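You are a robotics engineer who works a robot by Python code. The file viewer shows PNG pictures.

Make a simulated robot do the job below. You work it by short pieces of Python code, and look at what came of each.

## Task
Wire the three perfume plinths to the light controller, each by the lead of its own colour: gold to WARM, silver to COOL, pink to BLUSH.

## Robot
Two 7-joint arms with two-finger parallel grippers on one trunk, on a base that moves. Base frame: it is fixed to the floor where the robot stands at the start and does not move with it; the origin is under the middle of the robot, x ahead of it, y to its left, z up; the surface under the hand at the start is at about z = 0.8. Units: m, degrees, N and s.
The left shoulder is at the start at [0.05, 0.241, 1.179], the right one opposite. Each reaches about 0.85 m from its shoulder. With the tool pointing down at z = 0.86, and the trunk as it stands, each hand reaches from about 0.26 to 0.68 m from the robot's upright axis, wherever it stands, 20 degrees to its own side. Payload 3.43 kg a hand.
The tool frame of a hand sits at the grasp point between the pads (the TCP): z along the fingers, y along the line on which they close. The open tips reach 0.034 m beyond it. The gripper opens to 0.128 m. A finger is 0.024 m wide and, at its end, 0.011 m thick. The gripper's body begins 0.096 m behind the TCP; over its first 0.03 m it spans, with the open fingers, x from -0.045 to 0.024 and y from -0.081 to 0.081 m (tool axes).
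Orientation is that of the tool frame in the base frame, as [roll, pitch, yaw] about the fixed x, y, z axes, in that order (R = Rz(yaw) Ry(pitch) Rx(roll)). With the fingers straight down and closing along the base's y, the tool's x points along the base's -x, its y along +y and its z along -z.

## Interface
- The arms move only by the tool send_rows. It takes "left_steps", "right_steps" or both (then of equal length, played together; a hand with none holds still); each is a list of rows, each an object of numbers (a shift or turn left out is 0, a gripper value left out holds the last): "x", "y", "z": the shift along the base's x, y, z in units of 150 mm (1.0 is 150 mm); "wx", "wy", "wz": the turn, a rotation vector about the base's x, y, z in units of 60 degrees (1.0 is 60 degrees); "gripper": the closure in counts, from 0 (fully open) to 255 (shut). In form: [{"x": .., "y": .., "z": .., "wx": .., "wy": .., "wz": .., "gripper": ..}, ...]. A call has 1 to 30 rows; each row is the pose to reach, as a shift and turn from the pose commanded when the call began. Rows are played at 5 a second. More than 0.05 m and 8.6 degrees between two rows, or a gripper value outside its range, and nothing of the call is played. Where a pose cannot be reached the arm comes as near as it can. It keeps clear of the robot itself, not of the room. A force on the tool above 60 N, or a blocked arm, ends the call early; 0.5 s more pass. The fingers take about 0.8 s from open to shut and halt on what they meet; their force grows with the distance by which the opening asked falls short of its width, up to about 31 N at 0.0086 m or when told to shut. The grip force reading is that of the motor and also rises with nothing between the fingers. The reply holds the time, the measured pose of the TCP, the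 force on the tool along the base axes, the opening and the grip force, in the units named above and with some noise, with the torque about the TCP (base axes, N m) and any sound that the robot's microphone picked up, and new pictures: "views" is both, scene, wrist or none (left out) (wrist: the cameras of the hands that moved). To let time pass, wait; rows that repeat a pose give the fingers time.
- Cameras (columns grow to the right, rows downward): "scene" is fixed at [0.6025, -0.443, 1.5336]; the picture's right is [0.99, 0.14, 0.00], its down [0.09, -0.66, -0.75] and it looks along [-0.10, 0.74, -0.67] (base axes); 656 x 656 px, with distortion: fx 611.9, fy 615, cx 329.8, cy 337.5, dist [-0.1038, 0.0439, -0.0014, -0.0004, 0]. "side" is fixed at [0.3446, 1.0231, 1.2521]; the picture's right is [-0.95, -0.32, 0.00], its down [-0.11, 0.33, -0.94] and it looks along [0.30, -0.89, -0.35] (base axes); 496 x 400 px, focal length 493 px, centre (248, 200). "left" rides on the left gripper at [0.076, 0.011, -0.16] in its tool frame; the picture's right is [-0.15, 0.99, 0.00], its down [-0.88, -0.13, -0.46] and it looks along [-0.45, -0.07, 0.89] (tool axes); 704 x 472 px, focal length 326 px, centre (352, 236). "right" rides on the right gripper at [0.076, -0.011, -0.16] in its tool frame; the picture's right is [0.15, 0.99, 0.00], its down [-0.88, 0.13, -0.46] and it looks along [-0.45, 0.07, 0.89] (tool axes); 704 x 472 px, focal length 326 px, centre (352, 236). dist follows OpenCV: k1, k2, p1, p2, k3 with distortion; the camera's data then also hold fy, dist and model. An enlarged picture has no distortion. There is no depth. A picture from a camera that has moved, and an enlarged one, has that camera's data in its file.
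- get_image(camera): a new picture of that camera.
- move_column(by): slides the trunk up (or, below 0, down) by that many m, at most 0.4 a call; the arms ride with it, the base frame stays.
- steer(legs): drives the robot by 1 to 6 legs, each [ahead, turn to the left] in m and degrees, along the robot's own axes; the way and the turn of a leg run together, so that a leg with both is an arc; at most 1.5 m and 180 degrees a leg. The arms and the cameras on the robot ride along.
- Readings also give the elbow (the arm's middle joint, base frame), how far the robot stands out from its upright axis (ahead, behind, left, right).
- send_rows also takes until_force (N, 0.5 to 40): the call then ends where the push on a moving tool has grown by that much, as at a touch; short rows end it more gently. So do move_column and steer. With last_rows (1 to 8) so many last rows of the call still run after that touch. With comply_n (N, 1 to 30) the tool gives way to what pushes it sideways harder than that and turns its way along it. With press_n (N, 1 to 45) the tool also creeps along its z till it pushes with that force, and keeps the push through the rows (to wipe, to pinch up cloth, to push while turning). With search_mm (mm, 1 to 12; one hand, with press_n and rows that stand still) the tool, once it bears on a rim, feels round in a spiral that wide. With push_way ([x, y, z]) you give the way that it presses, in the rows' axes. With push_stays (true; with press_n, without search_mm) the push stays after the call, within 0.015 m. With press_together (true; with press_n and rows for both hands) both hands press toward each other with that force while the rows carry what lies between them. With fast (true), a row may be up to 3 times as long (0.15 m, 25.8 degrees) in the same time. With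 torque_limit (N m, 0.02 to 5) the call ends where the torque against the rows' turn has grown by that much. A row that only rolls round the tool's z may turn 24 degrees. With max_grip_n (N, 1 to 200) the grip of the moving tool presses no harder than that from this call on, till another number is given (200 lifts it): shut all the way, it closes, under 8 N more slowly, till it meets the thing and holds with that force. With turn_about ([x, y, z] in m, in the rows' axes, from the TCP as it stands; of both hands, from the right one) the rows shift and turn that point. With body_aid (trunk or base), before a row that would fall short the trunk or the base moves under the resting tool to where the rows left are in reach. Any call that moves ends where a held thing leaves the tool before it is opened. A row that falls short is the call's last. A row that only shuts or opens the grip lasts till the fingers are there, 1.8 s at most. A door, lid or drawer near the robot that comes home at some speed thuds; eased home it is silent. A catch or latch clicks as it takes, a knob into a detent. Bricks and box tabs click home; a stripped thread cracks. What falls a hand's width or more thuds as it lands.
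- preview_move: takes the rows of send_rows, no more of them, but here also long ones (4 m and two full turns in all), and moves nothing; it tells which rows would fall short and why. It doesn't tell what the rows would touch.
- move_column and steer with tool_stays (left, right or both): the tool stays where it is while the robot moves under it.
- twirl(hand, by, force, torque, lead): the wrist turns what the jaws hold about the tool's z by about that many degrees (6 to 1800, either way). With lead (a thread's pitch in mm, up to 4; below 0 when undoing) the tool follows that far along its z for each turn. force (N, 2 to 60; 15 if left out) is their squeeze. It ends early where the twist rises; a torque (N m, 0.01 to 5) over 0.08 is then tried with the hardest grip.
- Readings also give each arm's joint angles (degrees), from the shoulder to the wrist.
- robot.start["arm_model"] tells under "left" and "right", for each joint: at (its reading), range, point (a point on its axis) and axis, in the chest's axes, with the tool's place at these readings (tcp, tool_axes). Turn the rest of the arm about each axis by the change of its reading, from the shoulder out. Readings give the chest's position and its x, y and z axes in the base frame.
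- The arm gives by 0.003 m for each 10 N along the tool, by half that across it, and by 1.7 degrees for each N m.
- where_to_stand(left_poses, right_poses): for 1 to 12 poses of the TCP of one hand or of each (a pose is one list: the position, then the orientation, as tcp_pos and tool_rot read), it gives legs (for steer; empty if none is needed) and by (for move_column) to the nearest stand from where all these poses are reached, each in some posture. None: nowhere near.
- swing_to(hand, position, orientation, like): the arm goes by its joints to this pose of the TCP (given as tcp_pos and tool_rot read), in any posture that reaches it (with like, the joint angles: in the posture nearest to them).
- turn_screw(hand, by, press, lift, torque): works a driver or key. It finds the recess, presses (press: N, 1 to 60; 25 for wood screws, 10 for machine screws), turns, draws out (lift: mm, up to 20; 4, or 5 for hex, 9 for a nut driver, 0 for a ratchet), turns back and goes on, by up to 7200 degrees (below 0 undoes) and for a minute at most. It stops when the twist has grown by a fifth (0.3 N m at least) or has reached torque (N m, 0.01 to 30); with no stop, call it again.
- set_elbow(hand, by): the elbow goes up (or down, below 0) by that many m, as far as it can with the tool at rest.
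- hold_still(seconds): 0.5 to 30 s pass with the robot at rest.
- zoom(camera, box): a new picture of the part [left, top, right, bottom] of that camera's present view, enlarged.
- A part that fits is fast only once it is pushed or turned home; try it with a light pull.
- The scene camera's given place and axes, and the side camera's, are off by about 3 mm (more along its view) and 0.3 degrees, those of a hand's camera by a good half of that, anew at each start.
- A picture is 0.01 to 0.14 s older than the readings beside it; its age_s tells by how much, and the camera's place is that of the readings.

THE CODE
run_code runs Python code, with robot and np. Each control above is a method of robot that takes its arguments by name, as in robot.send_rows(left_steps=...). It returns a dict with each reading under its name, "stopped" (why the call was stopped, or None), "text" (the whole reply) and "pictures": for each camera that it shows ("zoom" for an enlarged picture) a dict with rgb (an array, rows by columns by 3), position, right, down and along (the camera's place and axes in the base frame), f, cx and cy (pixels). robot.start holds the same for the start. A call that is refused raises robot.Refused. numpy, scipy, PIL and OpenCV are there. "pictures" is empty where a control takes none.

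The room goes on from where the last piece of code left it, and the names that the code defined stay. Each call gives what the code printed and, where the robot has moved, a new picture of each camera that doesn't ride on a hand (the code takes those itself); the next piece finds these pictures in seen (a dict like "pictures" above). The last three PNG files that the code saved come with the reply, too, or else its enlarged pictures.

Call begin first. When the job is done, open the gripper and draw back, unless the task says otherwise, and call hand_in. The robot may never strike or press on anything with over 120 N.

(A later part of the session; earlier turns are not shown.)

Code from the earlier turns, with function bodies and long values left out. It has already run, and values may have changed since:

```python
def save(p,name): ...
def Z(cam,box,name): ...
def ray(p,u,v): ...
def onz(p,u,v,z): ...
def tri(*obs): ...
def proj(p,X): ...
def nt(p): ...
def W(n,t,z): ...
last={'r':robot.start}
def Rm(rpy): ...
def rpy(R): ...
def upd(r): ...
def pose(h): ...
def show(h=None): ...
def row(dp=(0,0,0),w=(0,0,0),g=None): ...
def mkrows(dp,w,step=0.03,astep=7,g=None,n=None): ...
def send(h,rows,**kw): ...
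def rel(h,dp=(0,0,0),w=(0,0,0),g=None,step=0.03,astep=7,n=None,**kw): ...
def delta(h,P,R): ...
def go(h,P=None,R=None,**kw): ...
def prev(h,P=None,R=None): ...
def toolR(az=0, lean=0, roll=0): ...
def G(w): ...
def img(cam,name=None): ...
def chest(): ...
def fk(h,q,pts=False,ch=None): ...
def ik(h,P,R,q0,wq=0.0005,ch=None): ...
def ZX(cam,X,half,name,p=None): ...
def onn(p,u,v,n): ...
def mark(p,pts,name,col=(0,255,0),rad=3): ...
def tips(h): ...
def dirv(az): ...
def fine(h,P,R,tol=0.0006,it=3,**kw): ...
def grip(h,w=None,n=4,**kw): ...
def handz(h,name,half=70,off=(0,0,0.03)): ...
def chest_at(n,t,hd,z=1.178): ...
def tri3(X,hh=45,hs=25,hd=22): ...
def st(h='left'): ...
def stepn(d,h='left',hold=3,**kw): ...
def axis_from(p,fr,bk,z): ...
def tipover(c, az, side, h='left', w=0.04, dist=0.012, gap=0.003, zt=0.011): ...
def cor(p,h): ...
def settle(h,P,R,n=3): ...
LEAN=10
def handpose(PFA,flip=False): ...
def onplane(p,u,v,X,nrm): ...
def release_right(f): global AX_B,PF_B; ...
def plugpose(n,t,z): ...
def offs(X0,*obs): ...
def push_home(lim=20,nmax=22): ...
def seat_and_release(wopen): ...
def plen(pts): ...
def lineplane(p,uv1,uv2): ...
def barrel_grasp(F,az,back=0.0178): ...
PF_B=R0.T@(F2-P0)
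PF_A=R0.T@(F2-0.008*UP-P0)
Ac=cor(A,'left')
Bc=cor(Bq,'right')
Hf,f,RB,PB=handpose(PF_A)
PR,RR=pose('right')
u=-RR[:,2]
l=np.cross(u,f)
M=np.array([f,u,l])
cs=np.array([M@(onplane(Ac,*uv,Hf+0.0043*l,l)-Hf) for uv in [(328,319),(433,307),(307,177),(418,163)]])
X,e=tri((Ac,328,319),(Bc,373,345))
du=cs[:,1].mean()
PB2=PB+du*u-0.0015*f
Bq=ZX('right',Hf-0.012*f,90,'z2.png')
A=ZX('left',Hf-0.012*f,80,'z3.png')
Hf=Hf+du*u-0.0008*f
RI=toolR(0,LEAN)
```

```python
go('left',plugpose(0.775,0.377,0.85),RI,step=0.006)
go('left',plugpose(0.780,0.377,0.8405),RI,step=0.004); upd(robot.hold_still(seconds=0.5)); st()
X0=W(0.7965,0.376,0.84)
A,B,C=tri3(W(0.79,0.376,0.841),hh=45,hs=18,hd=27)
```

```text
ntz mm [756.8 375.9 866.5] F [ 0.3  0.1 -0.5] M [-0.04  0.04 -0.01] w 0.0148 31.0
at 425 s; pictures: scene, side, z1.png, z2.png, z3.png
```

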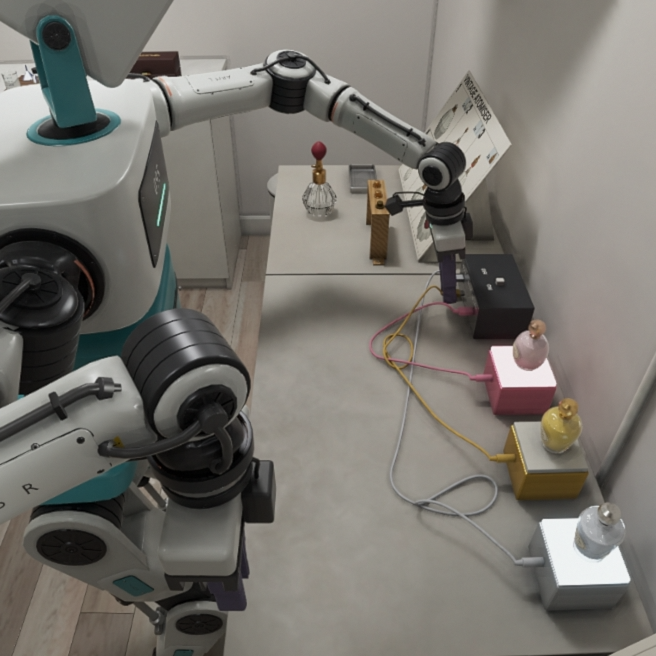

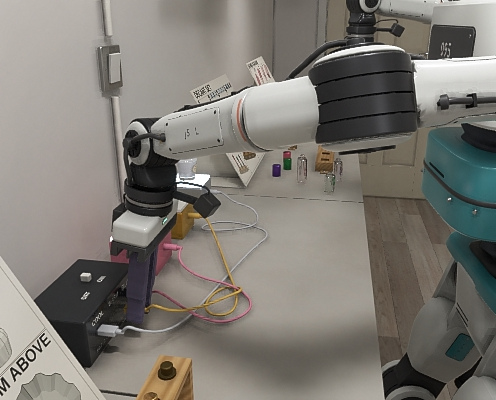

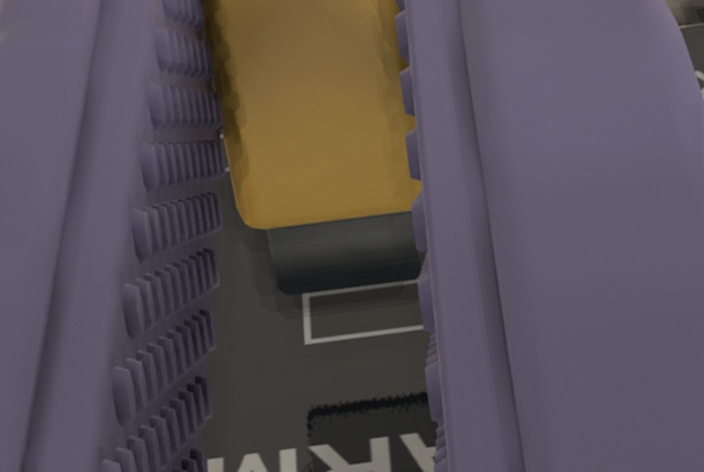

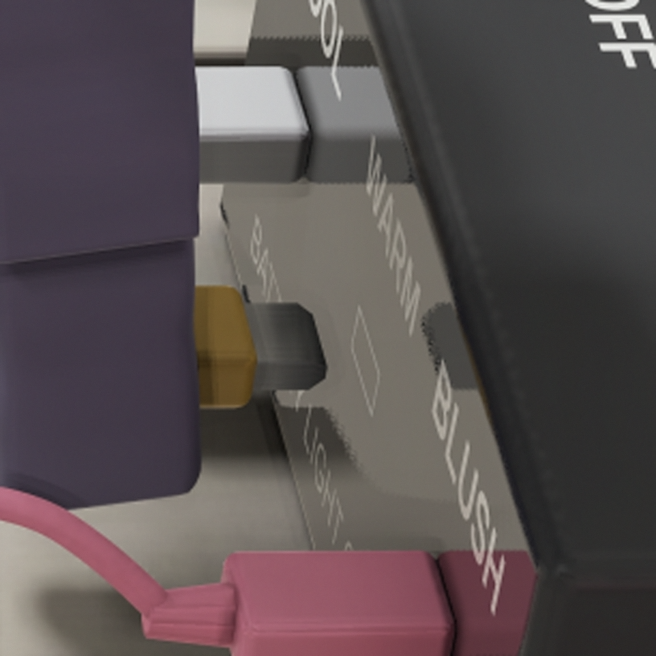

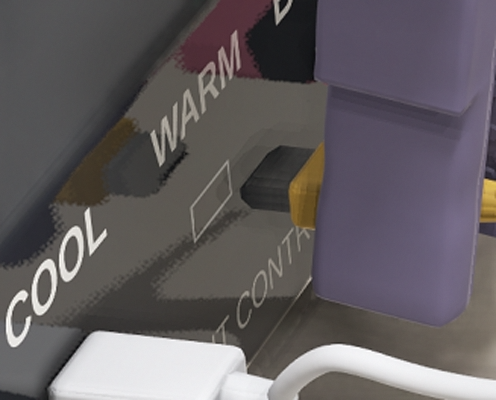

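```python
s=offs(X0,(B,(283,346.5),(365.5,361)),(C,(272,178),(211,201)))
Ac=cor(A,'left')
print('socket inner left',nt(onn(Ac,309,298,0.7965)),nt(onn(Ac,311,338,0.7965)))
print('blade left',nt(onz(Ac,266,231,0.846)),nt(onz(Ac,274,278,0.846)))
rel('left',W(0.003,s[0]/1000,s[1]/1000),n=4); upd(robot.hold_still(seconds=0.5)); st()
A,B,C=tri3(W(0.79,0.376,0.841),hh=45,hs=18,hd=27)
```

```text
normal(t,z) [0.61 0.79] socket-plug mm -1.84
  normal(t,z) [ 0.57 -0.82] socket-plug mm 4.68
move dt,dz mm [ 2.29 -4.11]
socket inner left [0.7965 0.3706 0.8392] [0.7965 0.3706 0.8446]
blade left [0.7833 0.3687 0.846 ] [0.7883 0.3686 0.846 ]
ntz mm [760.1 377.7 862.9] F [ 0.2 -0.2 -0.4] M [-0.02 -0.01  0.01] w 0.0148 31.3
at 427 s; pictures: scene, side, z1.png, z2.png, z3.png
```

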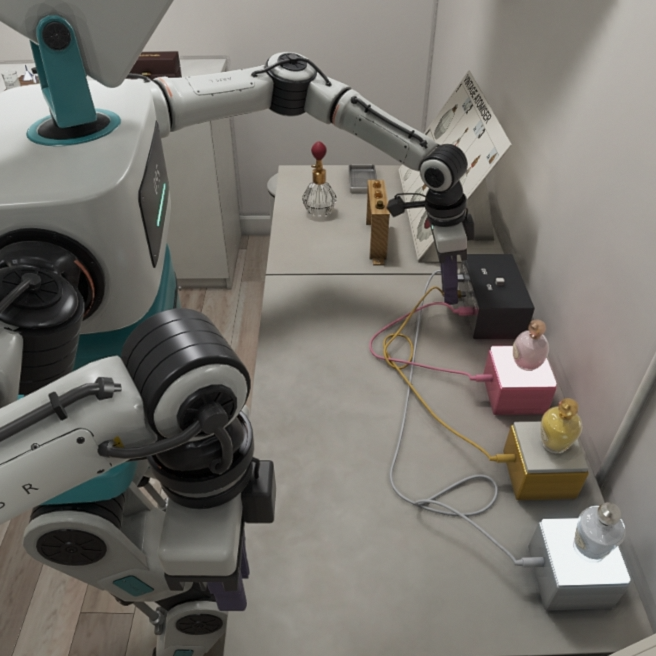

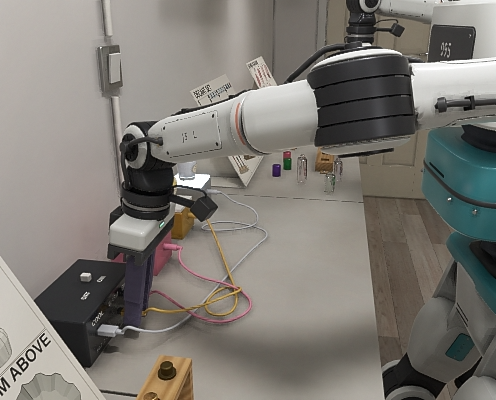

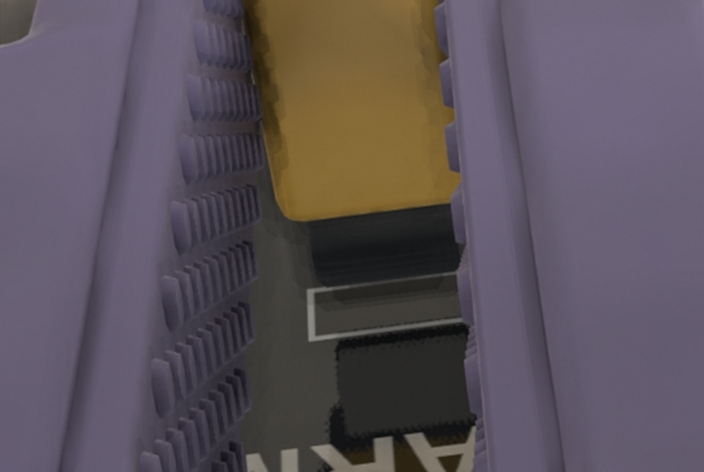

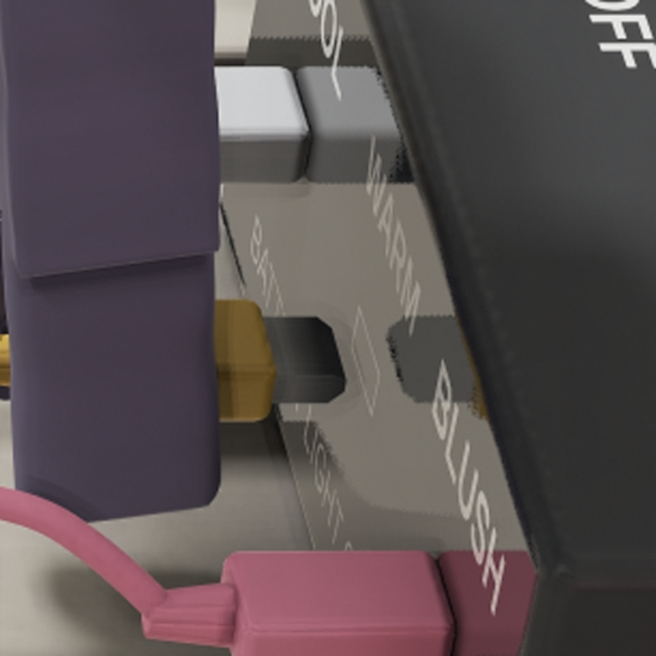

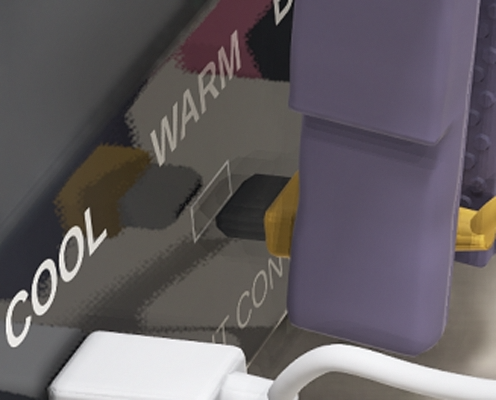

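```python
s=offs(X0,(B,(300,360),(365.5,361)),(C,(248,206.5),(211,201)))
stepn((1,s[0],s[1]))
for i in range(9):
    F=stepn((1,0,0))
    if F[0]<-5: break
A,B,C=tri3(W(0.79,0.376,0.841),hh=45,hs=18,hd=27)
```

```text
normal(t,z) [0.61 0.79] socket-plug mm -0.16
  normal(t,z) [ 0.57 -0.82] socket-plug mm -0.25
move dt,dz mm [-0.34  0.06]
ntz mm [760.5 376.6 862.3] F [-0.6 -0.1 -0.2] M [-0.03  0.    0.04] w 0.0148 30.6  
ntz mm [760.9 376.3 861.3] F [-0.3 -0.1  0.2] M [ 0.    0.   -0.02] w 0.0148 30.7  
ntz mm [762.  376.3 862. ] F [0.3 0.2 0. ] M [-0.   -0.01  0.  ] w 0.0148 30.8  
ntz mm [762.  376.4 862. ] F [-0.2  0.2 -0. ] M [-0.02 -0.03 -0.05] w 0.0148 30.8  
ntz mm [763.8 377.9 863. ] F [-0.1  0.5  0.6] M [0.   0.01 0.03] w 0.0148 30.6  
ntz mm [763.8 375.8 861.5] F [-0.9  0.7 -0.1] M [-0.01  0.03  0.05] w 0.0148 31.2  
ntz mm [765.4 376.6 862.8] F [-2.9  0.6  0.6] M [-0.    0.04  0.05] w 0.0148 30.9  
ntz mm [765.6 376.7 863. ] F [-3.8 -0.  -1.5] M [-0.02  0.08  0.02] w 0.0148 31.1  
ntz mm [767.  375.7 863.3] F [-4.7  1.   0.6] M [0.02 0.09 0.05] w 0.0148 30.0  
ntz mm [767.2 375.6 863.3] F [-6.5  1.9  0.9] M [0.   0.08 0.07] w 0.0148 31.4
at 436 s; pictures: scene, side, z1.png, z2.png, z3.png
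```

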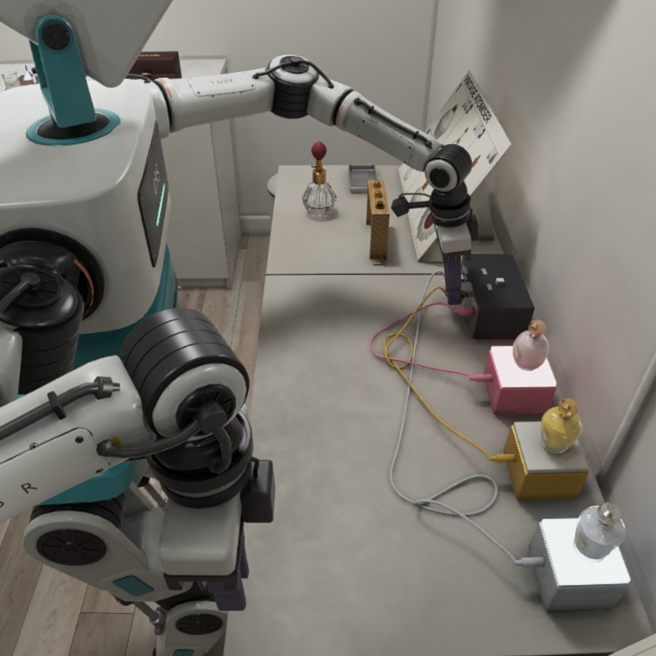

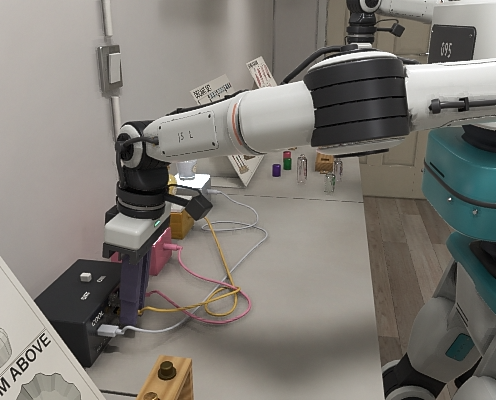

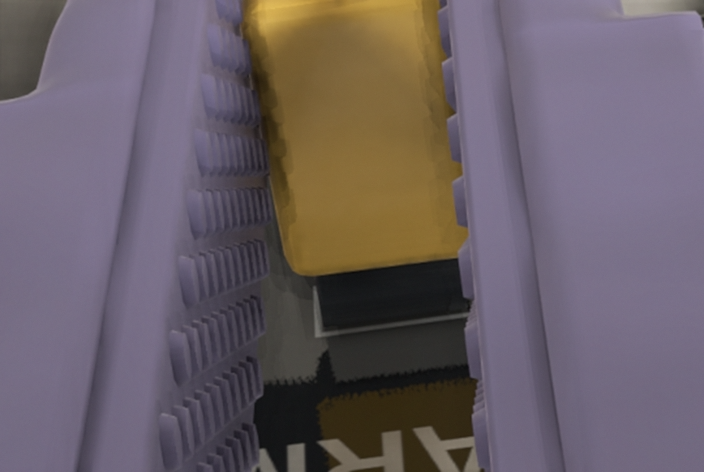

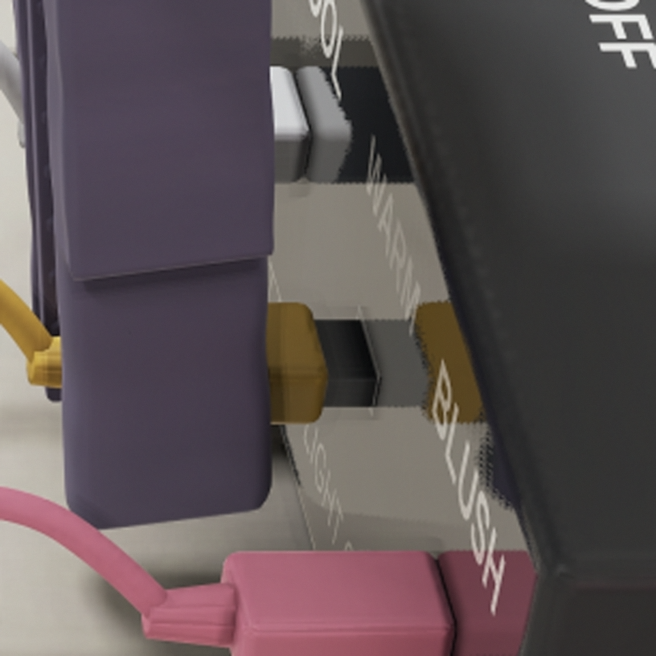

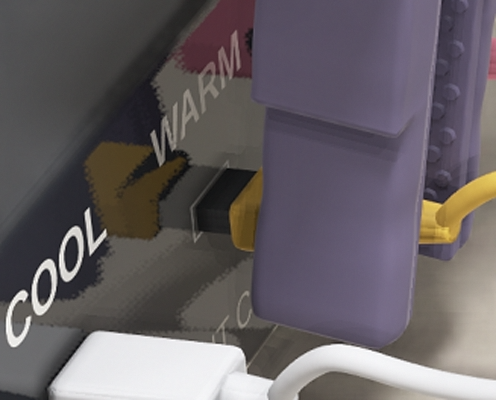

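```python
ok=push_home(); print(ok)
if ok: seat_and_release(0.028)
A,B,C=tri3(W(0.78,0.376,0.841),hh=110,hs=35,hd=45)
```

```text
ntz mm [767.6 377.3 862.5] F [-7.1  1.3  1.1] M [0.04 0.09 0.06] w 0.0148 31.0  
ntz mm [768.1 377.1 862.5] F [-8.4  2.3  1.5] M [0.09 0.18 0.1 ] w 0.0148 31.4  
ntz mm [770.1 375.9 862.5] F [-10.2   1.6   1.3] M [0.05 0.19 0.05] w 0.0148 30.6  
ntz mm [770.6 375.9 862.5] F [-11.9   2.5   1.6] M [0.08 0.23 0.11] w 0.0148 31.4  
ntz mm [770.9 376.1 862.8] F [-10.3   1.2   2.3] M [0.01 0.17 0.06] w 0.0148 31.0  
ntz mm [771.  376.2 862.8] F [-8.6  1.2  0.8] M [0.02 0.15 0.03] w 0.0148 31.1  
ntz mm [771.6 377.  862.6] F [-9.1  0.9  0.8] M [0.01 0.18 0.  ] w 0.0148 30.8 {'heard': 'snap'} 
True
ntz mm [772.9 376.9 862.4] F [-9.3  0.8  1.1] M [-0.02  0.19  0.07] w 0.0148 30.5  
ntz mm [773.1 376.8 862.5] F [-12.8   0.9   1.8] M [0.07 0.24 0.07] w 0.0148 31.3  
ntz mm [773.  376.7 862.5] F [-11.4   2.2   1.2] M [0.02 0.19 0.06] w 0.0148 31.0  
ntz mm [772.9 376.7 862.3] F [-6.9  1.6  0.6] M [0.04 0.13 0.08] w 0.0148 31.1  
ntz mm [772.8 376.8 862.3] F [-4.5  2.   0.1] M [0.04 0.09 0.1 ] w 0.0148 30.7  
ntz mm [772.7 376.8 862.1] F [-0.5  2.1 -0.2] M [0.06 0.   0.09] w 0.0148 30.9  
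ntz mm [772.6 376.8 862. ] F [ 1.7  2.4 -0.5] M [ 0.04 -0.01  0.09] w 0.0148 30.9  
ntz mm [772.7 376.9 862. ] F [ 2.1  1.  -0.8] M [ 0.04 -0.05  0.07] w 0.0148 31.1  
ntz mm [772.7 376.9 862. ] F [ 2.2  1.1 -0.2] M [ 0.03 -0.05  0.07] w 0.0148 30.9  
ntz mm [772.7 376.9 862.1] F [0.1 1.1 0.4] M [-0.01 -0.04  0.04] w 0.0148 30.7  
ntz mm [772.7 376.9 862. ] F [ 0.  -0.1  0.2] M [0.   0.02 0.02] w 0.0278 0.2  
ntz mm [763.2 377.6 910.1] F [ 0.   1.6 -0.1] M [ 0.03 -0.01  0.01] w 0.0278 0.0  
ntz mm [742.7 377.7 952.1] F [ 0.3 -0.1  0.4] M [ 0.02 -0.03 -0.05] w 0.0278 0.1
at 455 s; pictures: scene, side, z1.png, z2.png, z3.png
```

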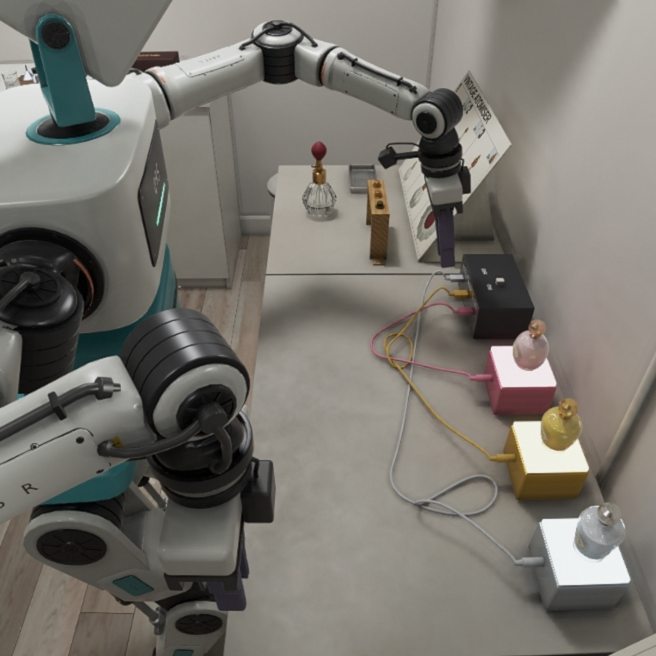

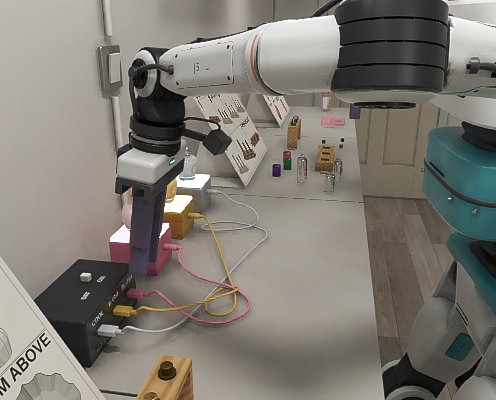

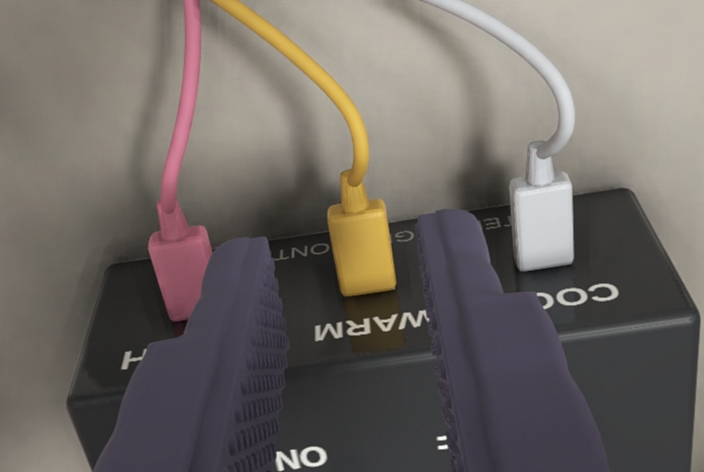

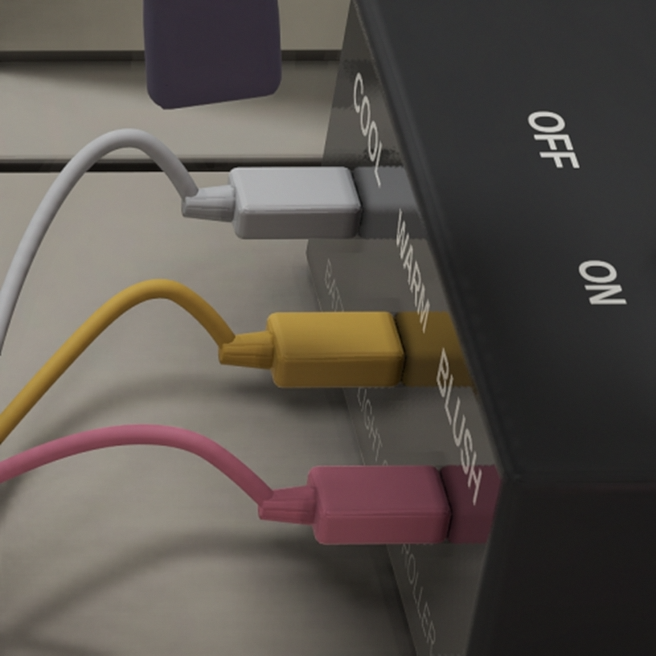

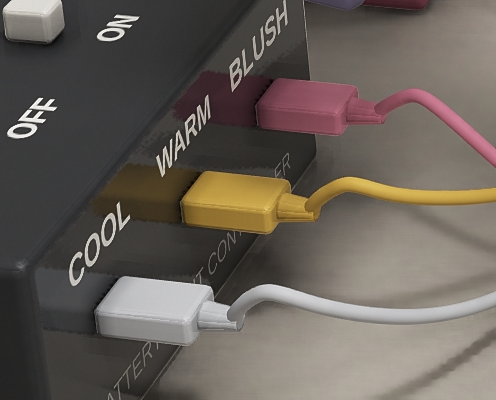

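```python
go('left',W(0.62,0.38,1.03),toolR(5,0)); go('left',W(0.47,0.42,1.07),toolR(10,0),g=0)
send('right',[row(g=0)]*5)
upd(robot.hold_still(seconds=8)); show(); print(last['r'].get('heard'))
a1=Z('scene',[350,230,650,530],'z1.png'); a2=Z('side',[20,140,290,370],'z2.png'); a3=Z('scene',[470,440,650,620],'z3.png')
```

```text
left ntz [0.4721 0.4176 1.0705] rpy [-179.9, -0.5, -161.6] F(ntz) [-0.5 -0.2 -0.2] M [ 0.02 -0.01 -0.01] w 0.1281 gf 0.0 q [120.6, 68.2, -98.3, 128.6, 112.0, -98.8, 64.7]
right ntz [ 0.4483 -0.2775  1.0493] rpy [180.0, 0.0, -172.0] F(ntz) [ 0.1 -0.2  0.4] M [-0.02  0.02  0.  ] w 0.1277 gf 0.1 q [68.3, 116.3, -50.6, 136.9, 111.0, -96.2, 31.9]
None
at 468 s; pictures: scene, side, z1.png, z2.png, z3.png
```

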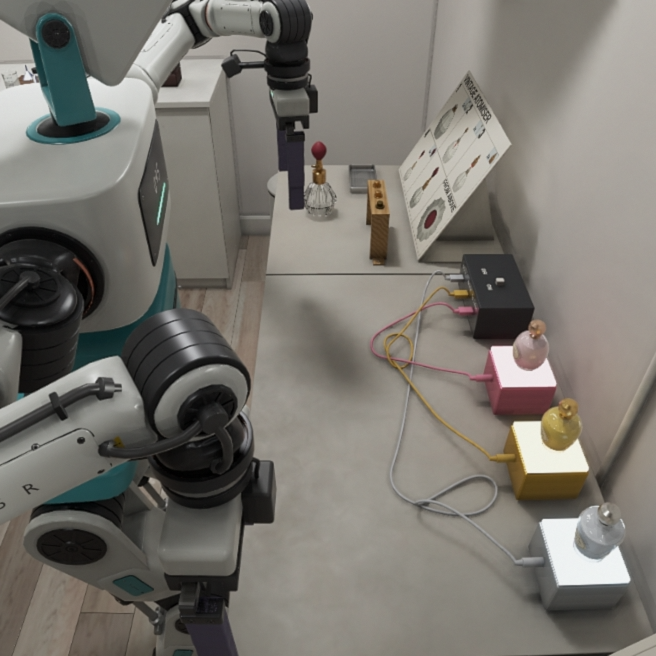

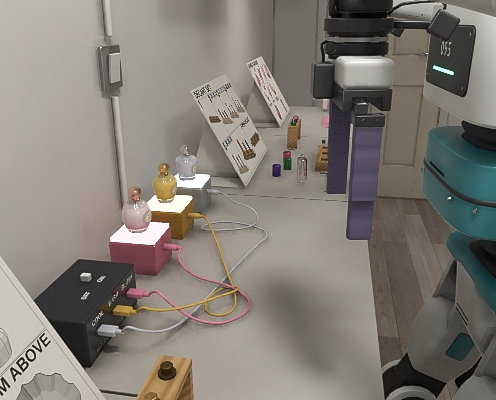

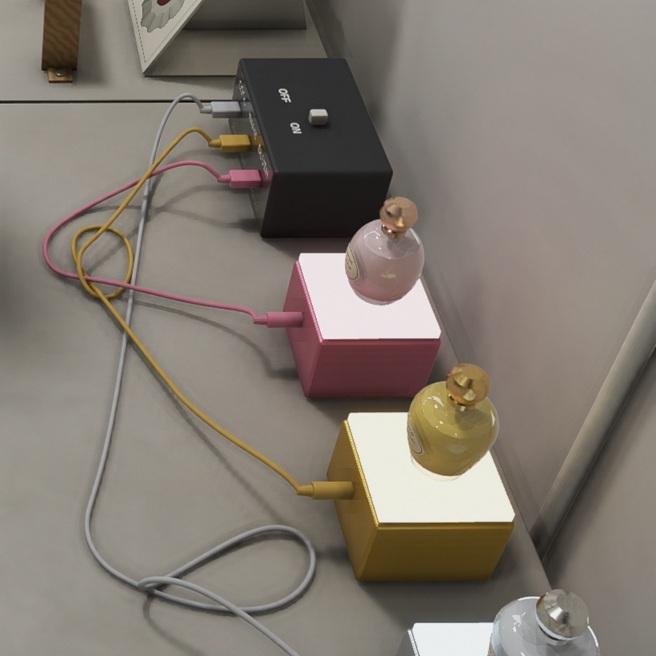

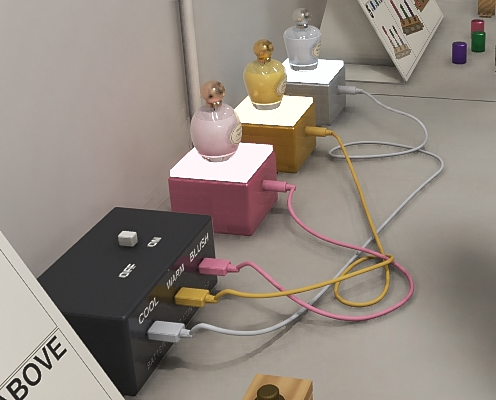

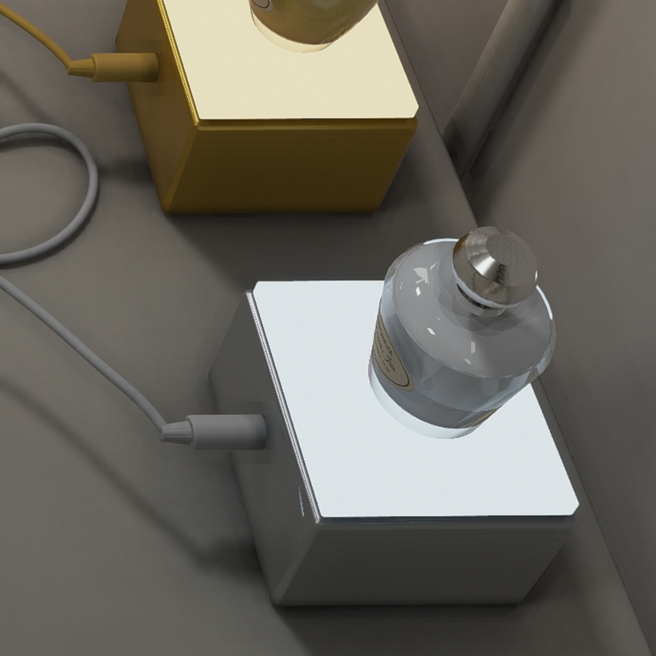

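Request:
hand_in()

```text
Handed in.
```

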